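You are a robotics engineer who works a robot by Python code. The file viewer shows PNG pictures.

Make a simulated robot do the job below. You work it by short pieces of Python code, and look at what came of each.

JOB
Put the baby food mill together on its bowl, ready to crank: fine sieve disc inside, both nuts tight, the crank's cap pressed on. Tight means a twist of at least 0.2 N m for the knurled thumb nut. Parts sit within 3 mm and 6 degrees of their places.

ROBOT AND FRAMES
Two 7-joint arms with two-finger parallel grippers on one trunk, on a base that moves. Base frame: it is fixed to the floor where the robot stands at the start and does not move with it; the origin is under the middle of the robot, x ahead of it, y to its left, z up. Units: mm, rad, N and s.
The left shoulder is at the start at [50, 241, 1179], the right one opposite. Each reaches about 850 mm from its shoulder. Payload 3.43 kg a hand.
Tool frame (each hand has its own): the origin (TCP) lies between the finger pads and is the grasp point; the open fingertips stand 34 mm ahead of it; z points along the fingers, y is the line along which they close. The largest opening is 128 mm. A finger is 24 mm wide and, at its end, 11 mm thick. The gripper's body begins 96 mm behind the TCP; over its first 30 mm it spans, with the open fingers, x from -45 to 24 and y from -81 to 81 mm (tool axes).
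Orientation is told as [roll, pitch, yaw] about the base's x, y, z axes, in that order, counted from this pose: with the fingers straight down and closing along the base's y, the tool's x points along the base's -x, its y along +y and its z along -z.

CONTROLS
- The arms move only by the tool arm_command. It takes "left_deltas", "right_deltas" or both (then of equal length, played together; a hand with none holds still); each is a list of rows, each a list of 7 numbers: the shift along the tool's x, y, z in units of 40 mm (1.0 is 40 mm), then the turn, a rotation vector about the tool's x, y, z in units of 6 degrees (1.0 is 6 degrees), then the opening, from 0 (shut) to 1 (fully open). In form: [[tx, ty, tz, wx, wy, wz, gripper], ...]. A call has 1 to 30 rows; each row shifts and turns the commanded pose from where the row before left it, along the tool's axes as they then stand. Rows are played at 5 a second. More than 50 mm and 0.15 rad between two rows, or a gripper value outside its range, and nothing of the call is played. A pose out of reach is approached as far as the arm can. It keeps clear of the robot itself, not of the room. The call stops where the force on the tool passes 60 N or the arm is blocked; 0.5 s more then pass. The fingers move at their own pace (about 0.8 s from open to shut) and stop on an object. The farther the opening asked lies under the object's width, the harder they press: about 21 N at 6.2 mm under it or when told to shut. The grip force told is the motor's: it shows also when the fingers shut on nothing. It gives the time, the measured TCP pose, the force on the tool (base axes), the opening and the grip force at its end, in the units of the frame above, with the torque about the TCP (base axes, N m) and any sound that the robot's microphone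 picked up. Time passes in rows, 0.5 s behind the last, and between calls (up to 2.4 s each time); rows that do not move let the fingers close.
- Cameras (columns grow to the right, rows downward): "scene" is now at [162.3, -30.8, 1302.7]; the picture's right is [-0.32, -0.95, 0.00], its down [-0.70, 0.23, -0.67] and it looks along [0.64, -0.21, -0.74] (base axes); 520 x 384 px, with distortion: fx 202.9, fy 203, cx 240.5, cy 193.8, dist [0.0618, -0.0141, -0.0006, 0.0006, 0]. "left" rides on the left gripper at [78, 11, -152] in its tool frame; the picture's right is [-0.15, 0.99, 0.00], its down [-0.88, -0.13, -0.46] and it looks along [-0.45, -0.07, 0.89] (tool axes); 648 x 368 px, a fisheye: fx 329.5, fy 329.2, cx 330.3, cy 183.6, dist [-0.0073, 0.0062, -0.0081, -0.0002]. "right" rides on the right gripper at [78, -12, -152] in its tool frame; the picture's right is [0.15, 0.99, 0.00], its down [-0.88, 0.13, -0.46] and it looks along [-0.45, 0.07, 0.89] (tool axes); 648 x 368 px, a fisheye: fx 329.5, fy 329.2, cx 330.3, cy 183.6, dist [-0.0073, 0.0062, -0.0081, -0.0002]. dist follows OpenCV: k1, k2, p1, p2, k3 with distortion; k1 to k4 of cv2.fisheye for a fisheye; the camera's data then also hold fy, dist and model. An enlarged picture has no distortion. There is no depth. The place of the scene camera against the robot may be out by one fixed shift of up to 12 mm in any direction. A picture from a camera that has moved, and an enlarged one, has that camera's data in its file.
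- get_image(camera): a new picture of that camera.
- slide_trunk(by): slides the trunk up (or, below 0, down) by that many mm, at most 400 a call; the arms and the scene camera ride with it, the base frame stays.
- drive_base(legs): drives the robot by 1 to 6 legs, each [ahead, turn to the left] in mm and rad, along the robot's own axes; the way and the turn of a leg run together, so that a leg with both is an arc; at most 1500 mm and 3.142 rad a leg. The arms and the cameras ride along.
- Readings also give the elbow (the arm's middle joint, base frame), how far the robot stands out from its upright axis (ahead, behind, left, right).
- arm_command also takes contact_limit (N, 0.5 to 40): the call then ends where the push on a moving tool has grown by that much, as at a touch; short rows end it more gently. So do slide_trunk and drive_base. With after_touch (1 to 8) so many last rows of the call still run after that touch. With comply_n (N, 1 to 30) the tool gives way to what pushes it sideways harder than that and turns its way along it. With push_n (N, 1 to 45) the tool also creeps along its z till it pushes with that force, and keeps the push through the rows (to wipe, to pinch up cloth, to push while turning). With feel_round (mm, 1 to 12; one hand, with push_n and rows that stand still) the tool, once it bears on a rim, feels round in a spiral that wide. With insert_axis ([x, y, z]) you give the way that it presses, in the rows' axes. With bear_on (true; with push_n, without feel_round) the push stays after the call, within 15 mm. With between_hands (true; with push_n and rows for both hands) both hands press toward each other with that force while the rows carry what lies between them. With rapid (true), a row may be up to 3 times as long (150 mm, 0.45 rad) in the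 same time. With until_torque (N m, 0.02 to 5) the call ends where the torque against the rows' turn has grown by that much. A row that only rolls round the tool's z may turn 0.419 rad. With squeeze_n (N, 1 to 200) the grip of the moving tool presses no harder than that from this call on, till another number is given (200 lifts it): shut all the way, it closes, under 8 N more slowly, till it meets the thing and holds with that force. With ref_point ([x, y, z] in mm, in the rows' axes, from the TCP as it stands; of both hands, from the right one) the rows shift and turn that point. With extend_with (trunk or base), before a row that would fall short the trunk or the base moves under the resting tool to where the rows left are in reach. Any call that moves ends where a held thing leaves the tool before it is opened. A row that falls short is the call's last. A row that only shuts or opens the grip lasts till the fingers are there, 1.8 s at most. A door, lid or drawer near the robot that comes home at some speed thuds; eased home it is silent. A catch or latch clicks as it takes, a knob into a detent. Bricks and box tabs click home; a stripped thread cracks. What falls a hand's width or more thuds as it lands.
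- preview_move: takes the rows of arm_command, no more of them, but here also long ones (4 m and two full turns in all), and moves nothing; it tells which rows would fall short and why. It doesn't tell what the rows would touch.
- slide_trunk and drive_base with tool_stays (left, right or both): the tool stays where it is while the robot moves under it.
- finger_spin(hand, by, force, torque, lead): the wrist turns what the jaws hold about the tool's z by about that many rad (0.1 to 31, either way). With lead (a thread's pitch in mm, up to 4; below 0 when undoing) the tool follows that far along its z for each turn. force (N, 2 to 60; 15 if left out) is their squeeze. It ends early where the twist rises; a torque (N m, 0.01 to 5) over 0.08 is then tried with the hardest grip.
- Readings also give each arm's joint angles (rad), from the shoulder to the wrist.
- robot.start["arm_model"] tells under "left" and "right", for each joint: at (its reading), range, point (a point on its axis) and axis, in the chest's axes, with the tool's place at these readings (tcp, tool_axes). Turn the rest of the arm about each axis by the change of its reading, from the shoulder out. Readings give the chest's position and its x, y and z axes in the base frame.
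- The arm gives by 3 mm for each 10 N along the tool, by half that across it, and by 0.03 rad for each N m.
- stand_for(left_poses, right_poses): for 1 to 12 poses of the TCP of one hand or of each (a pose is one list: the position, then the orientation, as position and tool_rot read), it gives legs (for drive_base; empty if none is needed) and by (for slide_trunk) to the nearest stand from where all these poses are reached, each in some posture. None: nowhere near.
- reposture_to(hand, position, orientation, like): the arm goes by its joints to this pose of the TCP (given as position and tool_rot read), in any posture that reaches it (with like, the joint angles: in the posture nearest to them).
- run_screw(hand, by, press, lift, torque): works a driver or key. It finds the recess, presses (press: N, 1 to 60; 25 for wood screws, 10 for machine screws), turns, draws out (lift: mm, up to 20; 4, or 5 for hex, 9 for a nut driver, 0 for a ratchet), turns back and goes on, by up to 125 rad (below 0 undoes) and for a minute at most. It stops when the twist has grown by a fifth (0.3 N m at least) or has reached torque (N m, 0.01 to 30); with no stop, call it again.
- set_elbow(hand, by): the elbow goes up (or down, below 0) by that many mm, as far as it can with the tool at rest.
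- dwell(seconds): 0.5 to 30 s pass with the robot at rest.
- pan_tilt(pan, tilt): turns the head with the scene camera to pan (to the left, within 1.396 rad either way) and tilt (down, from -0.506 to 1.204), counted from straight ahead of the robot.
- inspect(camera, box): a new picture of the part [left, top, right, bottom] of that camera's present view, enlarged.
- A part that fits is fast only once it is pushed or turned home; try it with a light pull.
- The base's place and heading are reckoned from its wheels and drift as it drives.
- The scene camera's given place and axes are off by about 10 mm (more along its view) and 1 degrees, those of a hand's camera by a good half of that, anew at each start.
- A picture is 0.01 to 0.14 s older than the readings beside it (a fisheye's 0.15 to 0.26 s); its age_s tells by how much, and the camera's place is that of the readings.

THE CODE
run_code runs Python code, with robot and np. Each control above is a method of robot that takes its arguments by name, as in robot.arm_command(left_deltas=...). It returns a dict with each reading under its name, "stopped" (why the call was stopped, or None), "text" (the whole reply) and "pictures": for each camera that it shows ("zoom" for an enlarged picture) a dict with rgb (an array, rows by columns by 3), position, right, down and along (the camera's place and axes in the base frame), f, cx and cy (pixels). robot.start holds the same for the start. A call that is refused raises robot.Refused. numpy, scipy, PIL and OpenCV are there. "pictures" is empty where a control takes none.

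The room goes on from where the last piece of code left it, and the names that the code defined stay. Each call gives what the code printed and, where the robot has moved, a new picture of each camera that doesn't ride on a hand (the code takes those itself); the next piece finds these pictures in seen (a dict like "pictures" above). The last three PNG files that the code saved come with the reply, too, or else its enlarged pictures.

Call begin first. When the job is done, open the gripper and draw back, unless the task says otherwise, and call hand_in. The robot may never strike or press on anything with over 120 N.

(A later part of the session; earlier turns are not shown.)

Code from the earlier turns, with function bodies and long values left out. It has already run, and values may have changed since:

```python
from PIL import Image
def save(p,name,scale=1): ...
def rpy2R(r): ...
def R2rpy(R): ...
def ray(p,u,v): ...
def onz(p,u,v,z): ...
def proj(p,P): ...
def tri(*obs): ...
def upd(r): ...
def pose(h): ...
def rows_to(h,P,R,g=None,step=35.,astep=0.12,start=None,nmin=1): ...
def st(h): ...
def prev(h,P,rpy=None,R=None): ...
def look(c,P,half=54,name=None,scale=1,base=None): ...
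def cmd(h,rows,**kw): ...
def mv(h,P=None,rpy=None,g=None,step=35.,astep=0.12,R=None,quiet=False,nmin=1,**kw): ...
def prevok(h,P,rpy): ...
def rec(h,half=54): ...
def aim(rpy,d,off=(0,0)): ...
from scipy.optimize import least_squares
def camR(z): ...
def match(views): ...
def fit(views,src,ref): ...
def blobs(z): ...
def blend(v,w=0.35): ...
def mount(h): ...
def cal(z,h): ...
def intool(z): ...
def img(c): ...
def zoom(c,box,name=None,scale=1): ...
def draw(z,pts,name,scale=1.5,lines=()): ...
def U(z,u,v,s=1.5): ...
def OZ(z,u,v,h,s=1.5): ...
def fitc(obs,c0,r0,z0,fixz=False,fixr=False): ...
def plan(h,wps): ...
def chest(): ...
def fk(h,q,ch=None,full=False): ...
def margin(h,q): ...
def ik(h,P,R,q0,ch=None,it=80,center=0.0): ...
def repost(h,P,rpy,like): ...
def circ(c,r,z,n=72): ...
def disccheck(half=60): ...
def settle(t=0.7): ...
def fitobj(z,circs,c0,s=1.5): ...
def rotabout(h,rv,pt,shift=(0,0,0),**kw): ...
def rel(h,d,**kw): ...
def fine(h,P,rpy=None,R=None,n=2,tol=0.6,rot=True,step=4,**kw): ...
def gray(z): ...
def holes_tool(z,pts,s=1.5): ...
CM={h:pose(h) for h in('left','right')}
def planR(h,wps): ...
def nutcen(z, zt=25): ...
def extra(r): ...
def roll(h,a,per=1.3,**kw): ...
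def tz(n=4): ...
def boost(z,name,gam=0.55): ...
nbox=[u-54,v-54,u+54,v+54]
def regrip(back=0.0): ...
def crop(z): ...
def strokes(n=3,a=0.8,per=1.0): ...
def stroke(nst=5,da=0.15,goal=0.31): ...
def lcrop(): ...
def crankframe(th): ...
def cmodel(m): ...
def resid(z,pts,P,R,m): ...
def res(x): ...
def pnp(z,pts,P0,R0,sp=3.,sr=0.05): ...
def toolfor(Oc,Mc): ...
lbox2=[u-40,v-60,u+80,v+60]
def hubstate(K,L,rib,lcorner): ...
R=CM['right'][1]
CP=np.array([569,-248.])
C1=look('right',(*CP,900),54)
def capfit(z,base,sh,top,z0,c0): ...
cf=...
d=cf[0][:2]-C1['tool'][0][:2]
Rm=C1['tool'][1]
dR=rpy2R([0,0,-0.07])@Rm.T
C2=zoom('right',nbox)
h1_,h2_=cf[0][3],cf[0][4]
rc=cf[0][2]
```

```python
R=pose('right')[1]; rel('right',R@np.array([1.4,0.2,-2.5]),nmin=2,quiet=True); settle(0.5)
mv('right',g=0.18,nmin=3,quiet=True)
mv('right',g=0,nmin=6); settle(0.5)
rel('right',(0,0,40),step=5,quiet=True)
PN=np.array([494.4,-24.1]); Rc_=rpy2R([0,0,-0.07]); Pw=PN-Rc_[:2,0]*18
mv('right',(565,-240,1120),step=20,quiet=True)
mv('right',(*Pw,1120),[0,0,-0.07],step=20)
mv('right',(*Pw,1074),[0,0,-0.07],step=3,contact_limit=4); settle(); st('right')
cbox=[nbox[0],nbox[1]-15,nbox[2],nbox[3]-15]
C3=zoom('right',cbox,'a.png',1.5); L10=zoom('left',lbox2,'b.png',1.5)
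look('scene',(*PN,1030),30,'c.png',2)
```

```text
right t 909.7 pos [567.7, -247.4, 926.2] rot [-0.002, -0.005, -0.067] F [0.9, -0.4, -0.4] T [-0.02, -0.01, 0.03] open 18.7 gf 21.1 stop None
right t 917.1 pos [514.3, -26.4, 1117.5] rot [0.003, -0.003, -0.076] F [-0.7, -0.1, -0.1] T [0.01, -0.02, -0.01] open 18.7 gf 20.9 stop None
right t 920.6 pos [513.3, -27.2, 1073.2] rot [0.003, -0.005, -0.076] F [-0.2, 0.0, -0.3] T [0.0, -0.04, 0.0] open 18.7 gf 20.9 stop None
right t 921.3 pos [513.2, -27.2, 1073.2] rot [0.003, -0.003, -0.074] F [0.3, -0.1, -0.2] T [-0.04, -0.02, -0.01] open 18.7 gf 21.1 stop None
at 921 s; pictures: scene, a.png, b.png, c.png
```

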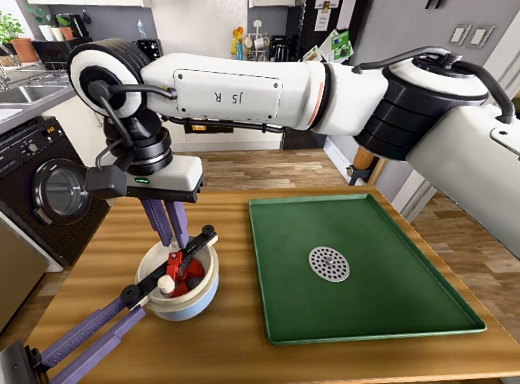

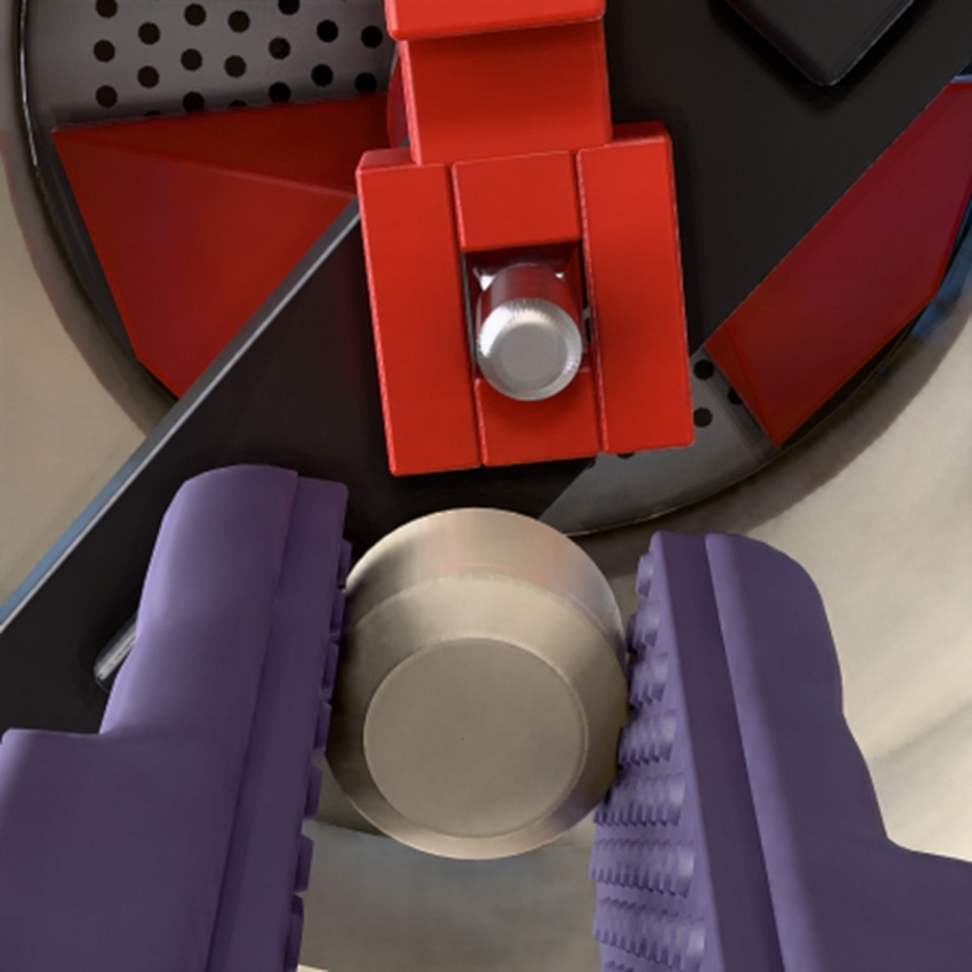

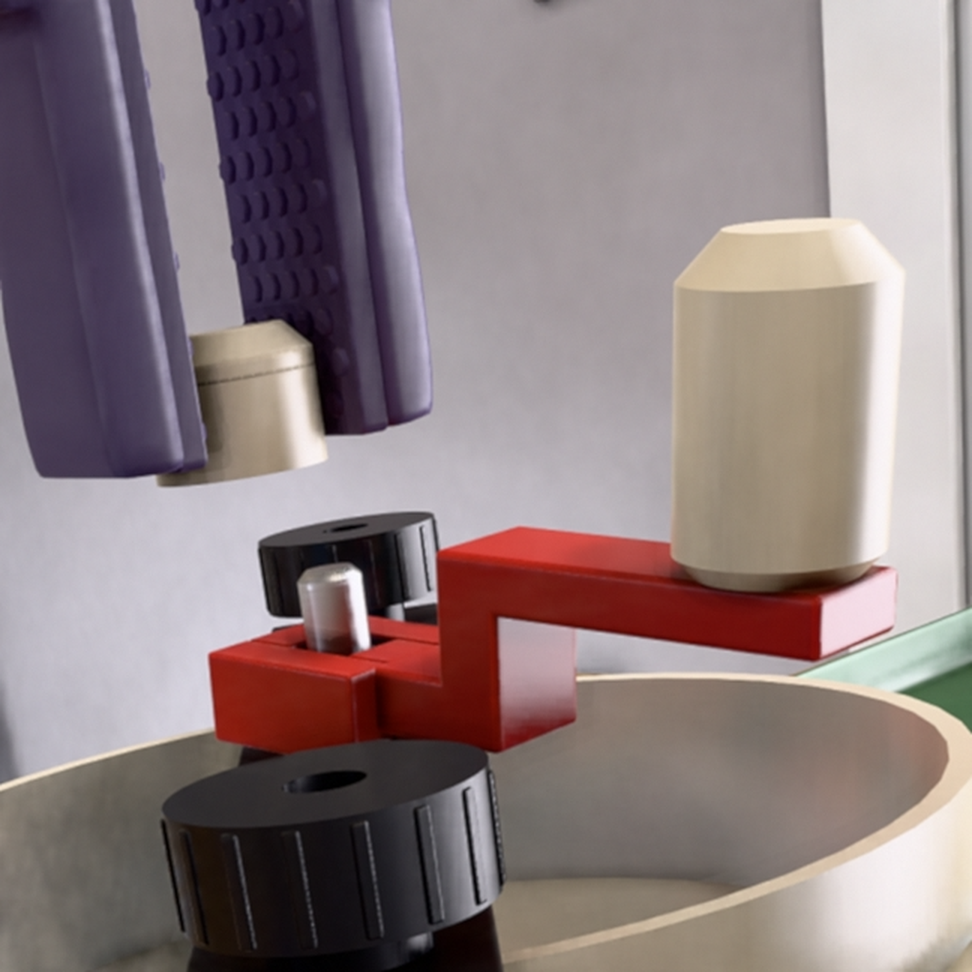

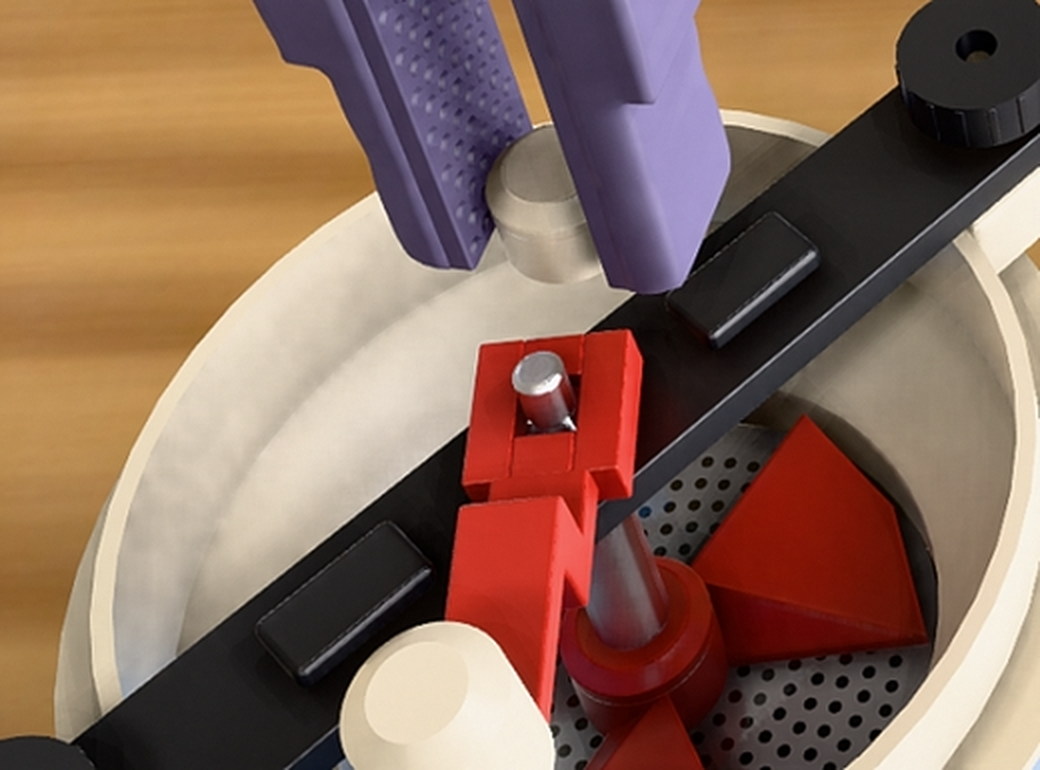

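```python
import inspect as _i
settle(0.7)
C4=zoom('right',cbox,'C4.png',1.5)
L11=zoom('left',lbox2,'L11.png',1.5)
img_r=img('right'); Image.fromarray(img_r['rgb']).save('r.png')
st('right'); st('left')
print(C4['rgb'].shape, L11['rgb'].shape)
print(tri(U(C3,530,350),U(L10,330,567)))
print(tri(U(C3,476,738),U(L10,238,330)))
```

```text
right t 922.0 pos [513.1, -27.2, 1073.3] rot [0.003, -0.003, -0.074] F [0.2, -0.8, -0.5] T [0.0, -0.02, -0.02] open 18.7 gf 20.6 stop None
left t 922.0 pos [401.5, 45.9, 987.2] rot [0.192, 1.564, 2.689] F [0.5, 1.4, 0.1] T [0.08, 0.04, 0.01] open 25.5 gf 20.8 stop None
(648, 648, 3) (648, 648, 3)
(array([ 495.128,  -24.582, 1026.485]), [0.2, 0.2])
(array([ 512.507,  -27.65 , 1051.372]), [0.8, 0.8])
at 922 s; pictures: scene, C4.png, L11.png, r.png
```

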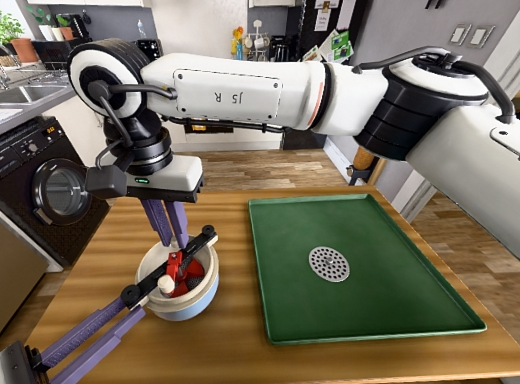

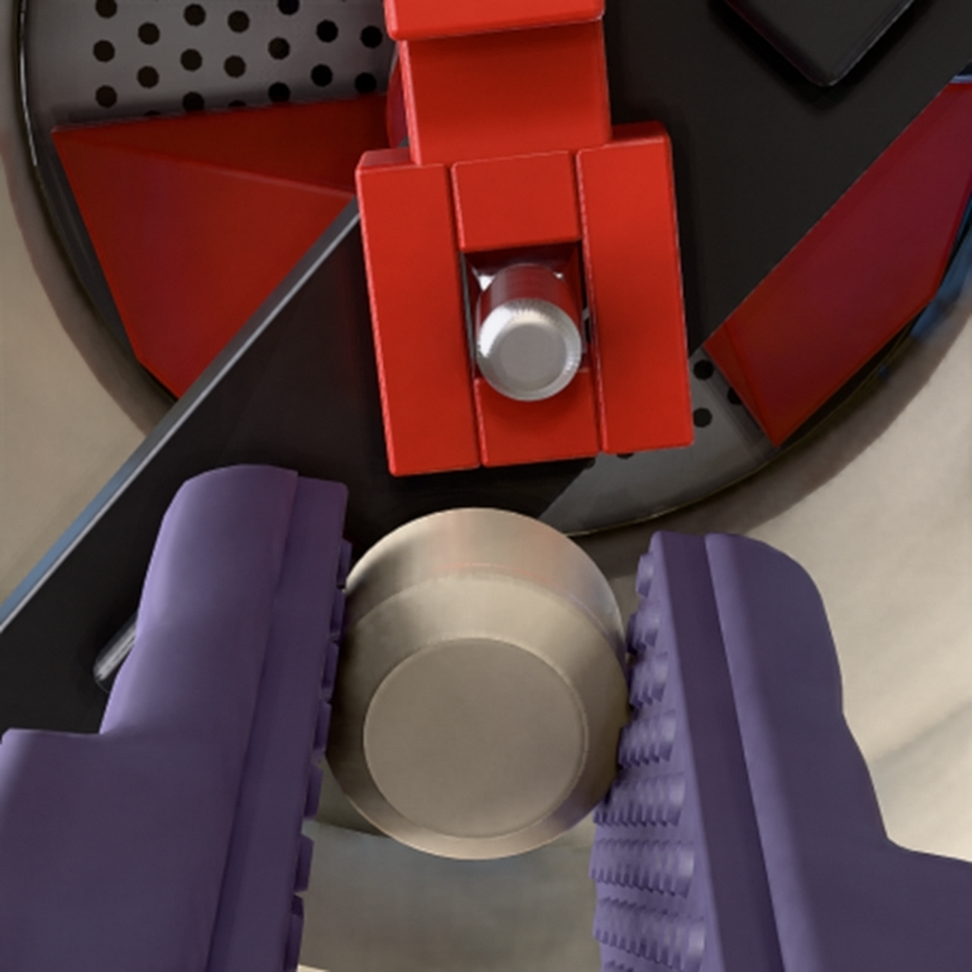

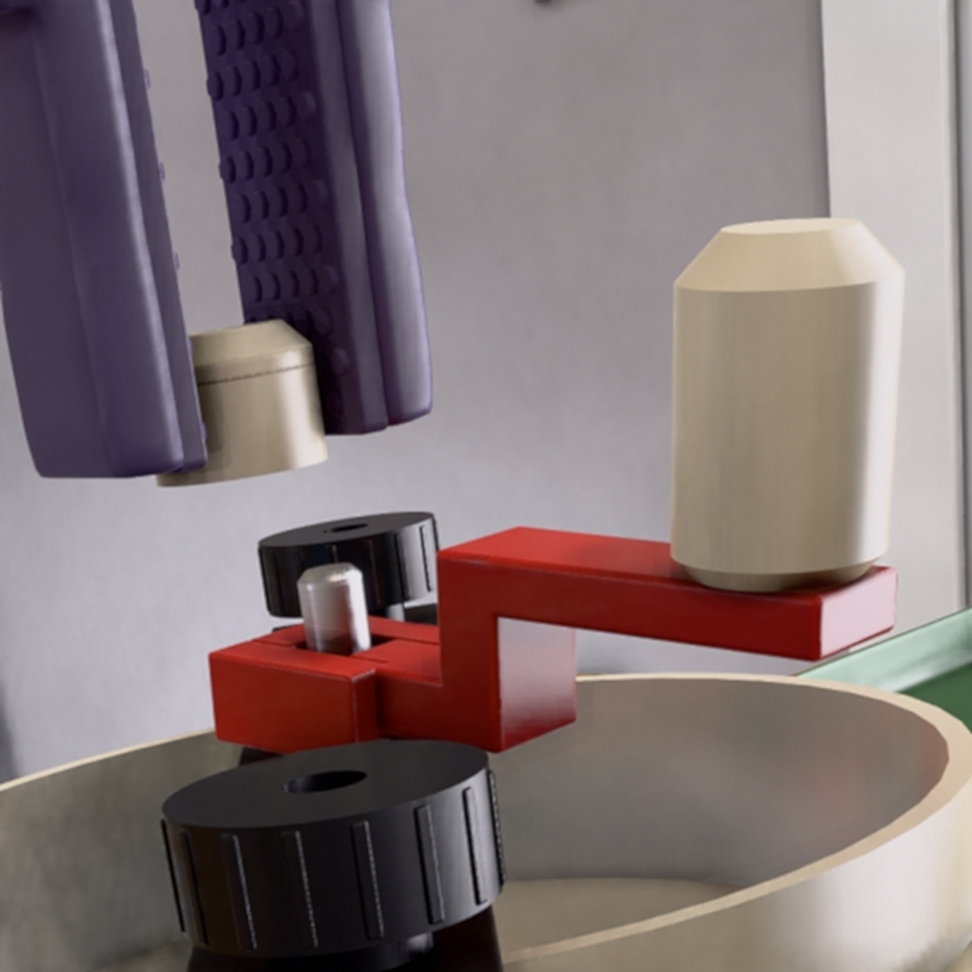

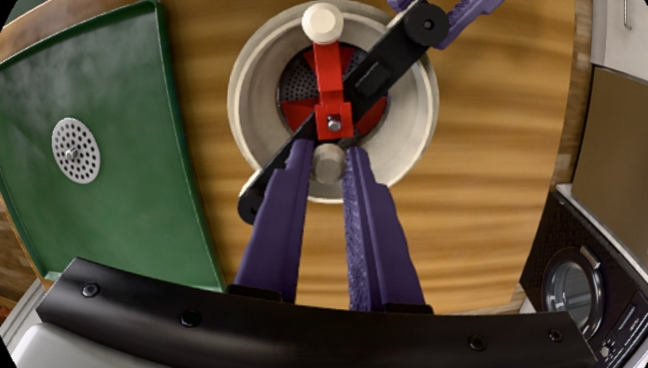

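```python
pin,e1=tri(U(C4,530,349),U(L11,331,567))
ct,e2=tri(U(C4,476,738),U(L11,238,329))
print(pin,e1,ct,e2)
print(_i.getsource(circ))
def capm(c):
    return [circ(c,7.0),circ(c-[0,0,3],10),circ(c-[0,0,15],10)]
draw(C4,[pin,ct],'a.png',lines=capm(ct)+[circ(pin,2.5),circ(pin-[0,0,1],3.5)])
draw(L11,[pin,ct],'b.png',lines=capm(ct)+[circ(pin,2.5),circ(pin-[0,0,1],3.5)])
```

```text
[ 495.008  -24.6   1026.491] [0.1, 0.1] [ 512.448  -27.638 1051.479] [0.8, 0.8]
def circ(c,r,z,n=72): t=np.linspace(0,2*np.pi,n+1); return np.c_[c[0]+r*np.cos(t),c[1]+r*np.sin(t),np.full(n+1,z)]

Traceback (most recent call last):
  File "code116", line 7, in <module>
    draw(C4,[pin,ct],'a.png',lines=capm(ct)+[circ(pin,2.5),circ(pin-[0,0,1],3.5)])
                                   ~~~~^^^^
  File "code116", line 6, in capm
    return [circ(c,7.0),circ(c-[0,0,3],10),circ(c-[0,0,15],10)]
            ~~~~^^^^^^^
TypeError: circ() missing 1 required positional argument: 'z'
at 922 s; pictures: none, as the robot has not moved
```

```python
def capm(c):
    return [circ(c,7.0,c[2]),circ(c,10,c[2]-3),circ(c,10,c[2]-15)]
def pinm(p): return [circ(p,2.5,p[2]),circ(p,3.5,p[2]-1.5)]
draw(C4,[pin,ct],'a.png',lines=capm(ct)+pinm(pin))
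draw(L11,[pin,ct],'b.png',lines=capm(ct)+pinm(pin))
```

```text
at 922 s; pictures: a.png, b.png
```

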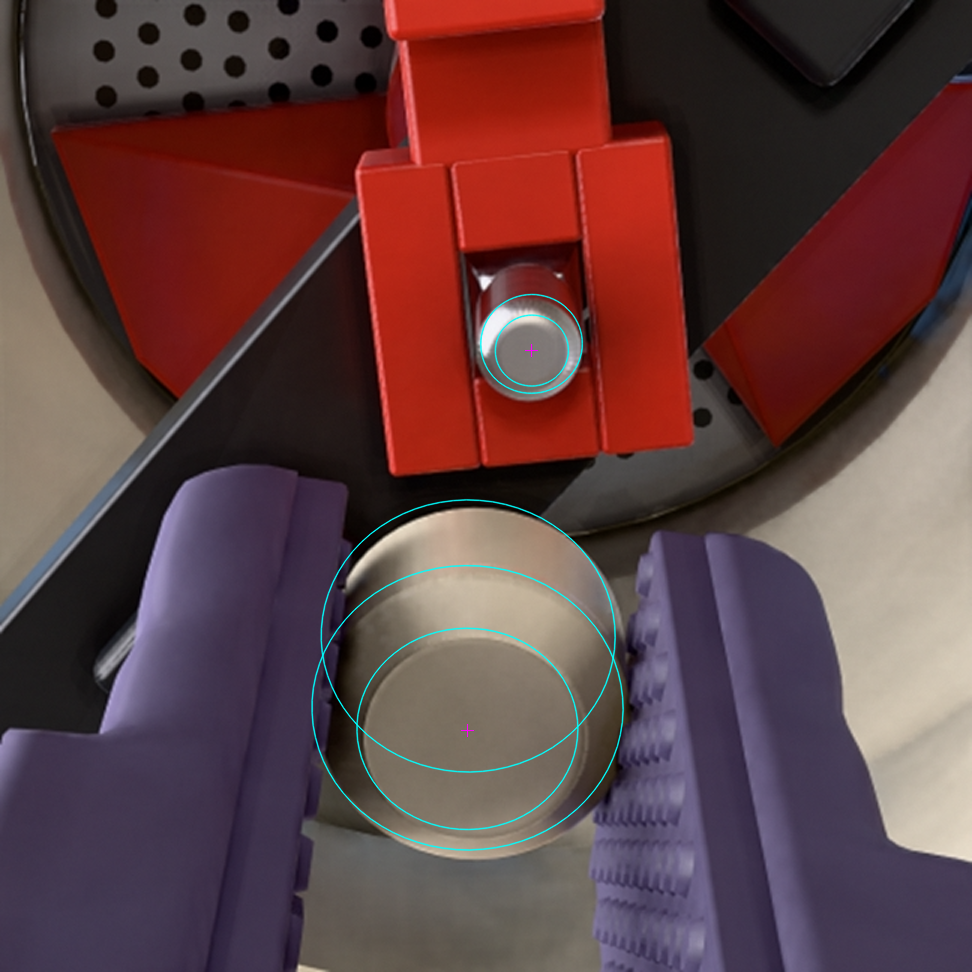

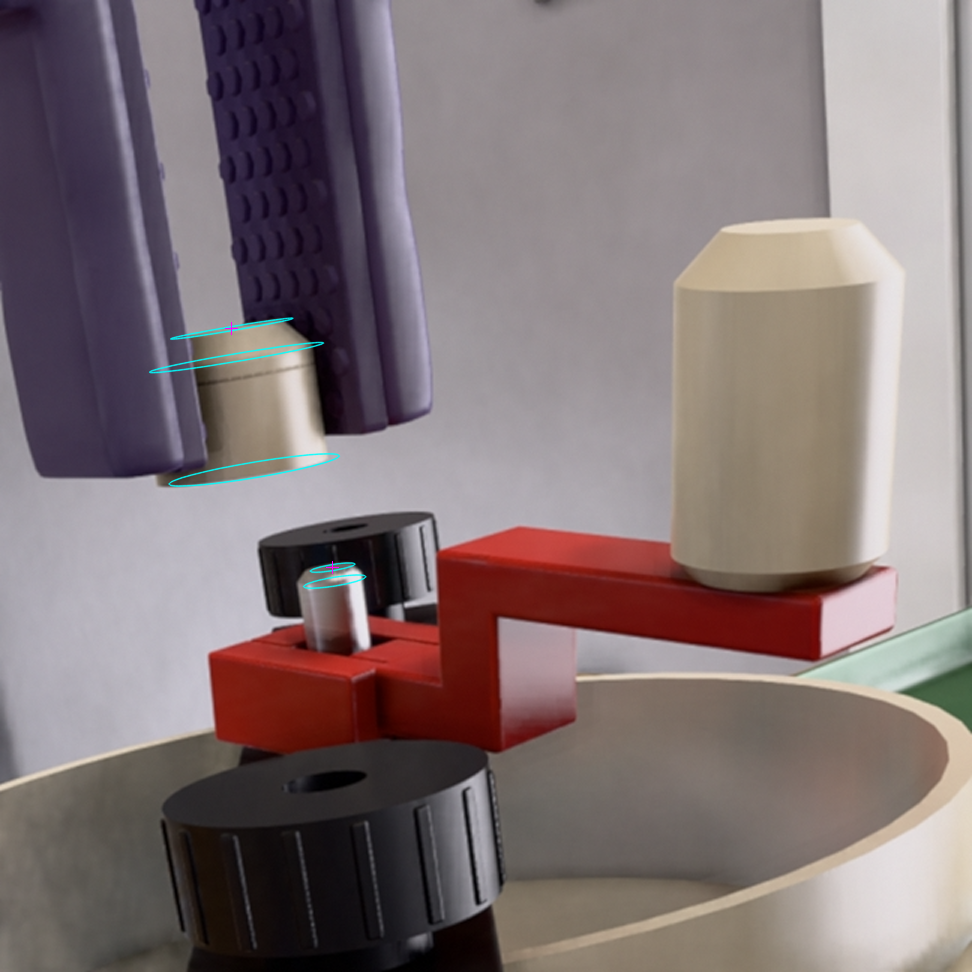

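```python
def P15(z,X): return (proj(z,[X])[0]+0.5)*1.5-0.5
cb0=ct-[0,0,15]; ps0=pin-[0,0,1.5]
a=P15(C4,cb0); b=P15(L11,cb0); print(a,b)
cb,e=tri(U(C4,a[0]+7,a[1]+8),U(L11,242,470)); print('cap base',cb,e)
a=P15(C4,ps0); b=P15(L11,ps0); print(a,b)
ps,e=tri(U(C4,a[0]-1,a[1]+6),U(L11,331,582)); print('pin shoulder',ps,e)
d=ps-cb; print(d)
cb_px=P15(C4,cb0)+[7,8]
r=rel('right',[d[0],d[1],-2],step=4)
settle(0.8)
C5=zoom('right',cbox,'C5.png',1.5)
L12=zoom('left',lbox2,'L12.png',1.5)
st('right')
```

```text
[467.683 638.616] [253.556 469.215]
cap base [ 513.185  -26.872 1036.506] [0.3, 0.3]
[531.016 343.8  ] [334.167 581.062]
pin shoulder [ 495.512  -24.578 1024.88 ] [0.1, 0.1]
[-17.674   2.294 -11.626]
right t 923.4 pos [495.9, -22.8, 1069.4] rot [0.004, 0.005, -0.074] F [-0.5, 0.5, 0.1] T [0.06, 0.0, 0.01] open 18.7 gf 20.7 stop None
right t 924.2 pos [496.2, -23.0, 1069.4] rot [0.004, 0.005, -0.074] F [-0.6, 0.5, -0.5] T [-0.04, -0.01, 0.01] open 18.7 gf 21.3 stop None
at 924 s; pictures: scene, C5.png, L12.png
```

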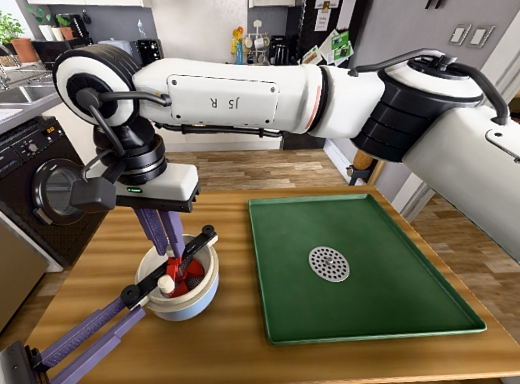

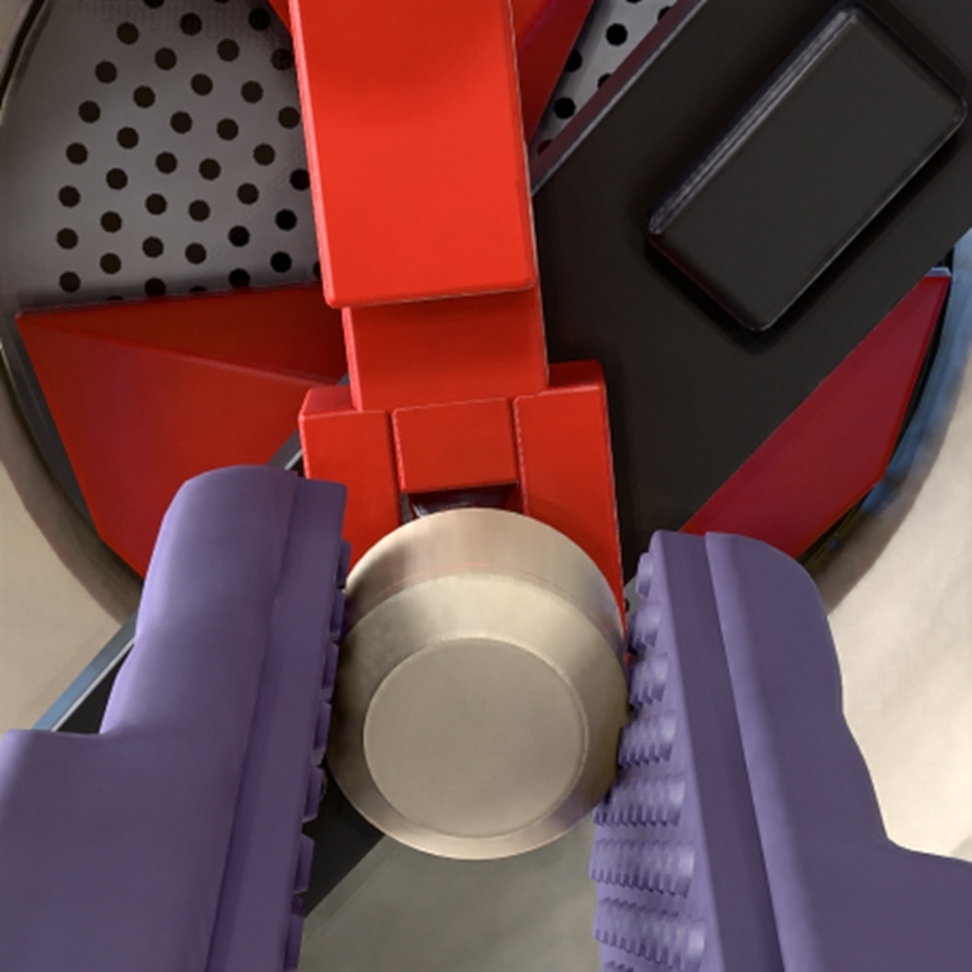

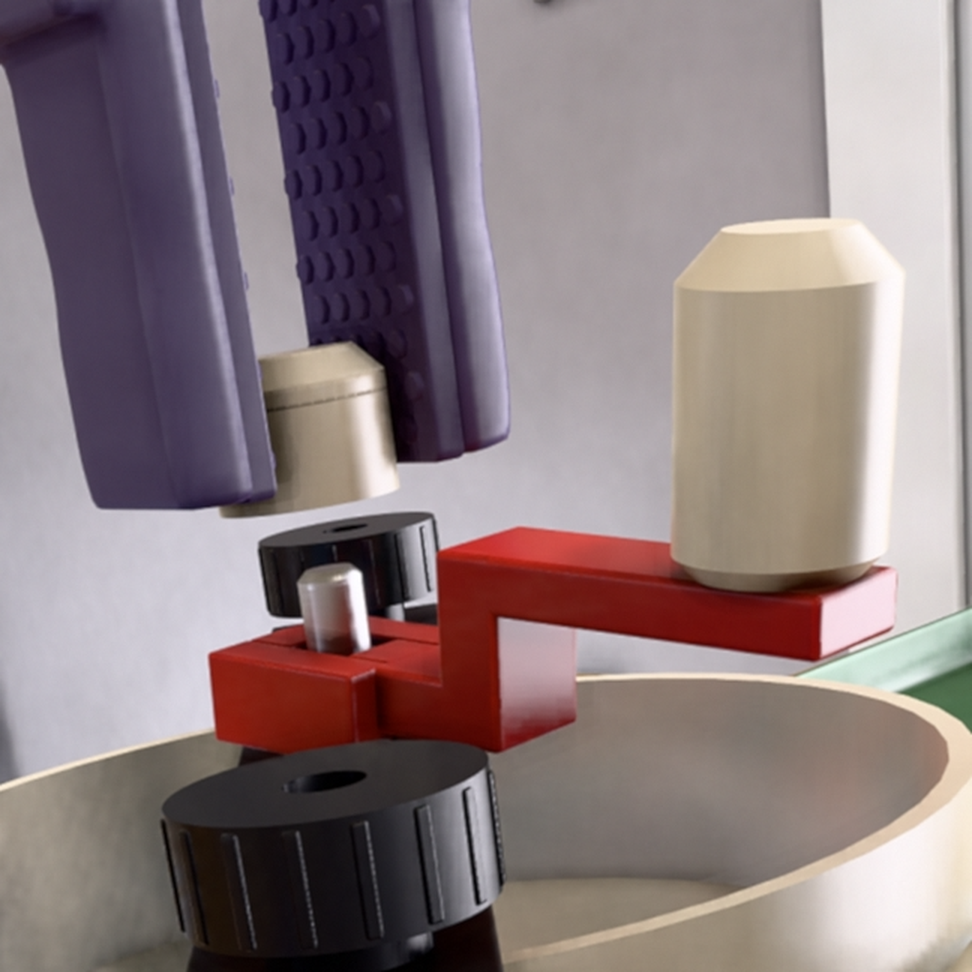

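```python
for (p4,p5,hz) in [((358,168),(301,418),1016.0),((668,138),(607,388),1016.0),((454,166),(393,412),1016.0),((574,153),(510,399),1016.0),((398,38),(328,303),1026)]:
    A=OZ(C4,*p4,hz);B=OZ(C5,*p5,hz);print(A,B,B-A)
print('cap base now',tri(U(C5,*cb_px),U(L12,309,501)))
print('pin proj L12',P15(L12,ps),P15(L11,ps))
# in C5 frame
for hz in (1032,1033,1034,1035): print(hz,OZ(C5,*cb_px,hz),OZ(L12,309,501,hz))
print(C5['tool'][0],C4['tool'][0],CM['right'][0])
```

```text
[ 486.006  -37.39  1016.   ] [ 486.329  -36.398 1016.   ] [0.322 0.992 0.   ]
[ 482.251  -15.934 1016.   ] [ 482.478  -14.793 1016.   ] [0.227 1.14  0.   ]
[ 485.349  -30.689 1016.   ] [ 485.391  -29.869 1016.   ] [0.042 0.82  0.   ]
[ 483.796  -22.382 1016.   ] [ 483.805  -21.613 1016.   ] [0.008 0.77  0.   ]
[ 474.909  -35.033 1026.   ] [ 474.976  -34.597 1026.   ] [0.068 0.436 0.   ]
cap base now (array([ 495.685,  -23.267, 1033.721]), [0.0, 0.0])
pin proj L12 [331.542 582.111] [331.564 582.036]
1032 [ 496.401  -23.204 1032.   ] [ 510.005  -33.032 1032.   ]
1033 [ 495.99   -23.235 1033.   ] [ 501.666  -27.353 1033.   ]
1034 [ 495.578  -23.266 1034.   ] [ 493.327  -21.675 1034.   ]
1035 [ 495.167  -23.297 1035.   ] [ 484.989  -15.996 1035.   ]
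[ 496.39   -23.127 1069.169] [ 512.792  -26.999 1073.456] [ 494.682  -23.065 1072.   ]
at 924 s; pictures: none, as the robot has not moved
```

```python
print(L12['right'])
r=rel('right',[-0.4,-0.6,-5],step=2)
settle(0.8)
C6=zoom('right',cbox,'C6.png',1.5)
L13=zoom('left',lbox2,'L13.png',1.5)
st('right')
```

```text
[-0.582 -0.8   -0.149]
right t 925.1 pos [495.9, -24.6, 1066.2] rot [0.002, 0.005, -0.074] F [1.1, 0.4, 0.1] T [-0.04, -0.06, 0.01] open 18.7 gf 21.1 stop None
right t 925.9 pos [496.1, -24.6, 1066.3] rot [0.004, 0.005, -0.074] F [0.2, 0.7, -0.2] T [-0.03, 0.02, 0.0] open 18.7 gf 21.2 stop None
at 926 s; pictures: scene, C6.png, L13.png
```

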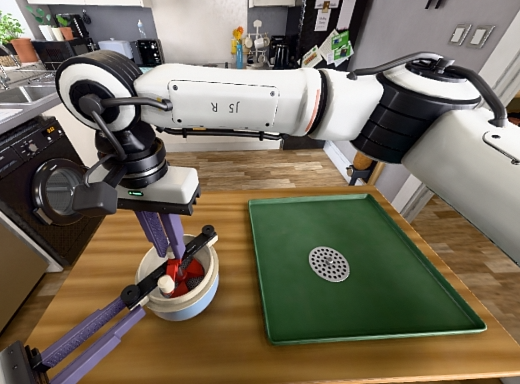

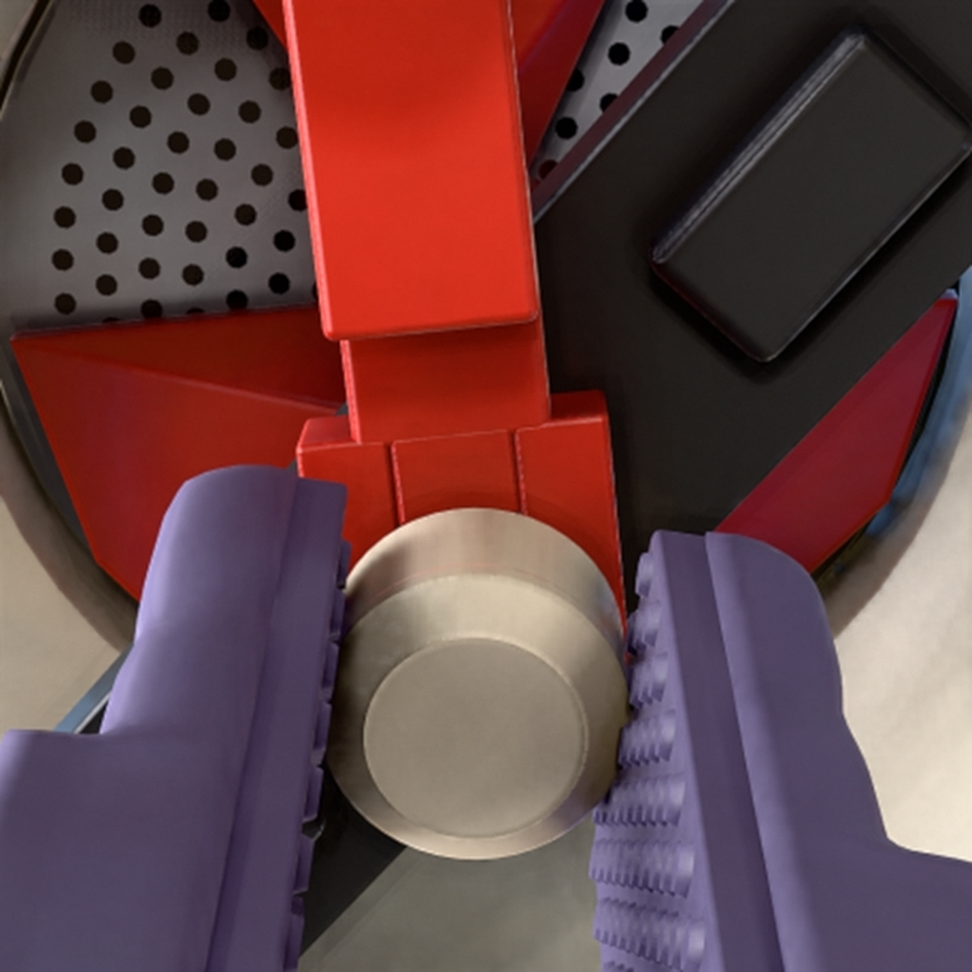

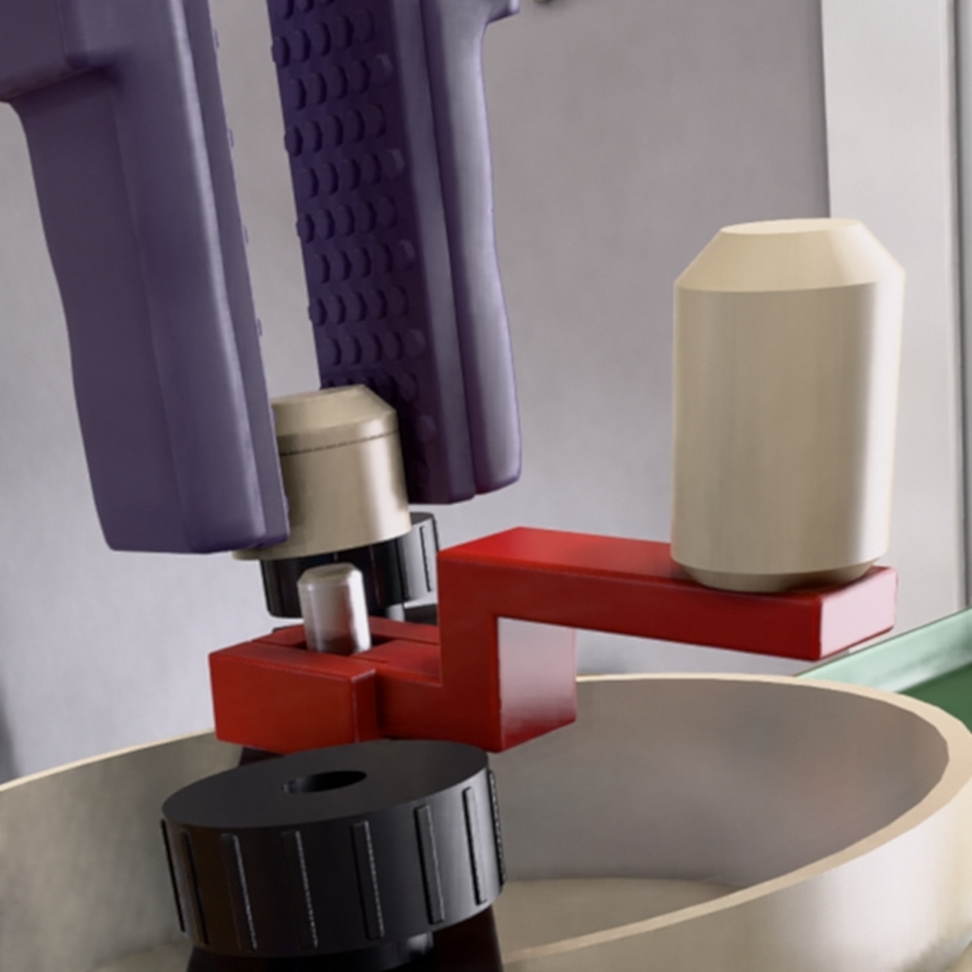

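```python
for (p4,p5,hz) in [((358,168),(298,450),1016.0),((668,138),(609,419),1016.0),((454,166),(392,445),1016.0),((574,153),(513,431),1016.0)]:
    A=OZ(C4,*p4,hz);B=OZ(C6,*p5,hz);print(ps[:2]+(B-A)[:2])
print('cap',tri(U(C6,*cb_px),U(L13,321.5,541)))
r=rel('right',[-0.15,-0.15,0],step=1,quiet=True)
r=rel('right',[0,0,-9],step=1,contact_limit=6)
print(extra(r))
settle(0.8)
C7=zoom('right',cbox,'C7.png',1.5)
L14=zoom('left',lbox2,'L14.png',1.5)
st('right')
```

```text
[496.193 -24.842]
[496.021 -24.601]
[495.98  -24.945]
[495.862 -24.815]
cap (array([ 495.331,  -24.312, 1029.463]), [0.3, 0.3])
right t 928.3 pos [496.2, -22.2, 1057.4] rot [0.002, 0.005, -0.074] F [-0.5, -0.2, 0.3] T [0.02, 0.01, 0.01] open 18.7 gf 21.3 stop None

right t 929.1 pos [496.1, -22.2, 1057.5] rot [0.002, 0.005, -0.074] F [1.7, 0.2, -0.6] T [0.02, 0.01, -0.01] open 18.7 gf 20.6 stop None
at 929 s; pictures: scene, C7.png, L14.png
```

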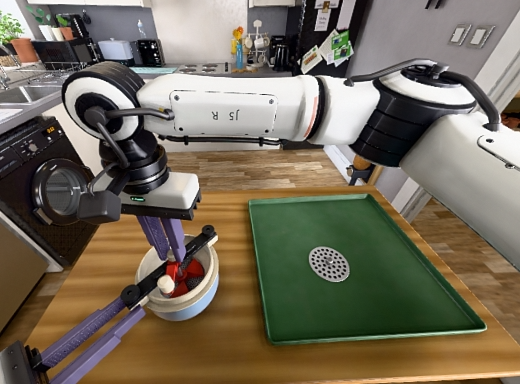

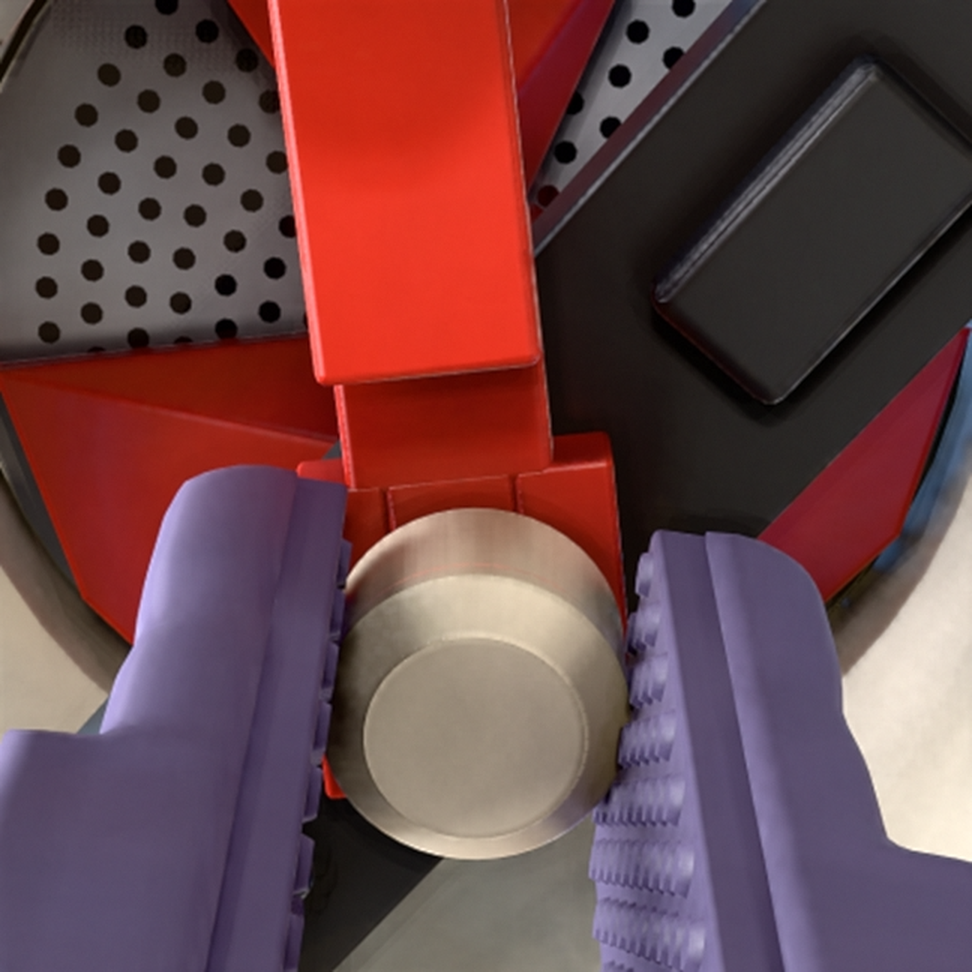

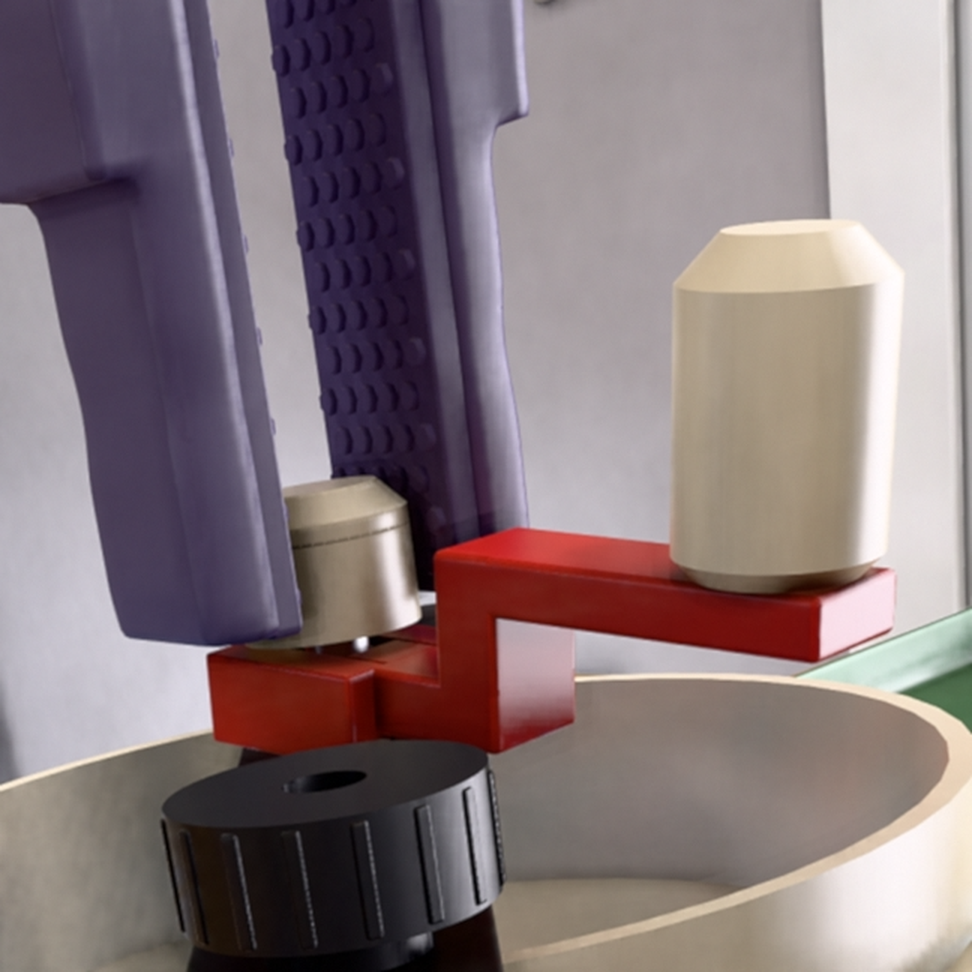

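```python
r=rel('right',[0,0,-7],step=0.5,contact_limit=14)
print(extra(r))
settle(0.8)
C8=zoom('right',cbox,'C8.png',1.5)
L15=zoom('left',lbox2,'L15.png',1.5)
st('right');st('left')
```

```text
right t 932.2 pos [494.1, -23.7, 1054.5] rot [0.002, 0.0, -0.072] F [0.9, -1.9, 12.1] T [-0.03, -0.05, -0.01] open 18.7 gf 20.5 stop None
heard: snap
right t 933.0 pos [494.1, -23.8, 1054.4] rot [0.002, 0.0, -0.072] F [0.5, -1.6, 10.7] T [-0.05, 0.03, 0.03] open 18.7 gf 20.4 stop None
left t 933.0 pos [401.4, 45.9, 987.2] rot [0.2, 1.566, 2.695] F [1.6, 1.5, -0.4] T [0.01, 0.04, 0.01] open 25.5 gf 21.0 stop None
at 933 s; pictures: scene, C8.png, L15.png
```

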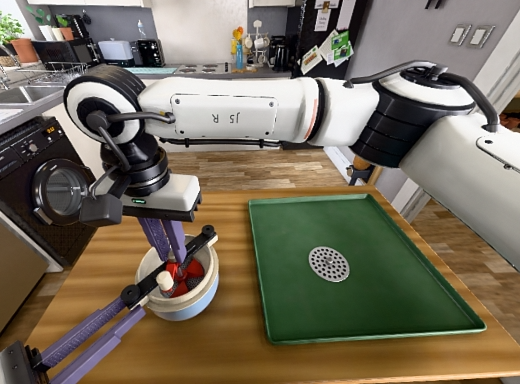

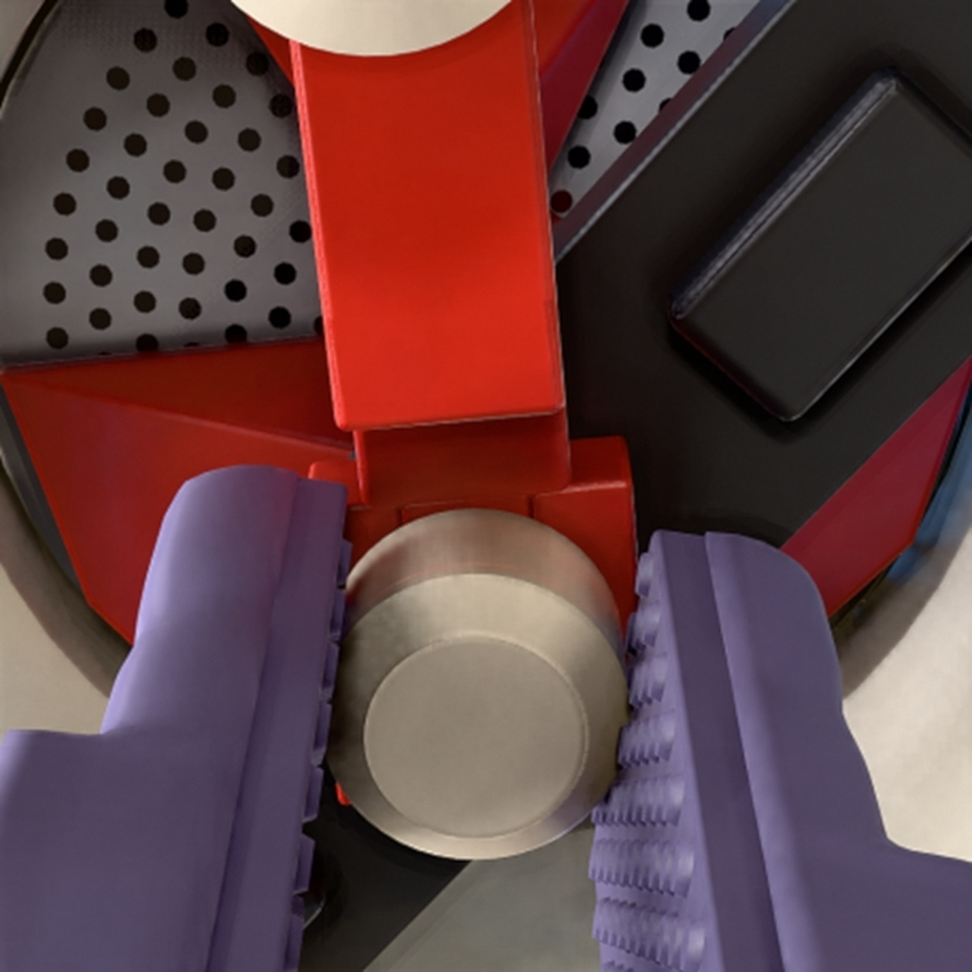

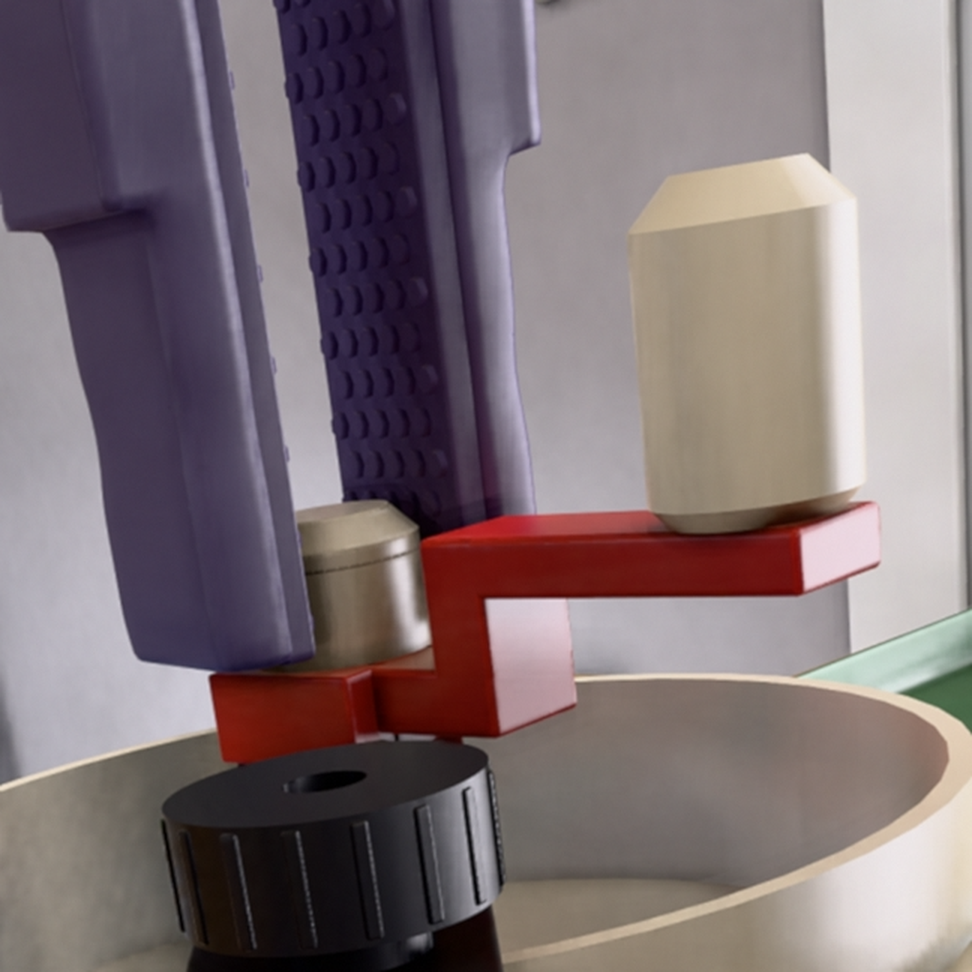

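```python
r=rel('right',[0,0,-2],step=0.5)
print(extra(r)); settle(0.6); st('right')
L16=zoom('left',lbox2,'L16.png',1.5)
r=rel('right',[0,0,5],step=1); print(extra(r)); settle(0.6); st('right')
L17=zoom('left',lbox2,'L17.png',1.5)
print(CM['right'][0])
```

```text
right t 934.1 pos [494.1, -25.5, 1052.4] rot [0.004, -0.002, -0.072] F [1.1, -2.8, 13.0] T [-0.05, -0.05, 0.02] open 18.7 gf 21.2 stop None

right t 934.7 pos [494.0, -24.4, 1053.7] rot [0.002, 0.0, -0.072] F [1.4, -1.2, 11.2] T [-0.05, 0.03, 0.04] open 18.2 gf 21.1 stop None
right t 935.8 pos [494.4, -24.3, 1053.9] rot [0.002, 0.002, -0.074] F [0.4, -0.6, 1.6] T [0.01, -0.01, -0.01] open 17.9 gf 21.0 stop None

right t 936.4 pos [494.4, -24.3, 1053.9] rot [0.002, 0.002, -0.074] F [0.6, -1.1, 3.4] T [0.05, -0.03, -0.02] open 17.9 gf 20.7 stop None
[ 494.132  -23.815 1054.   ]
at 936 s; pictures: scene, L16.png, L17.png
```

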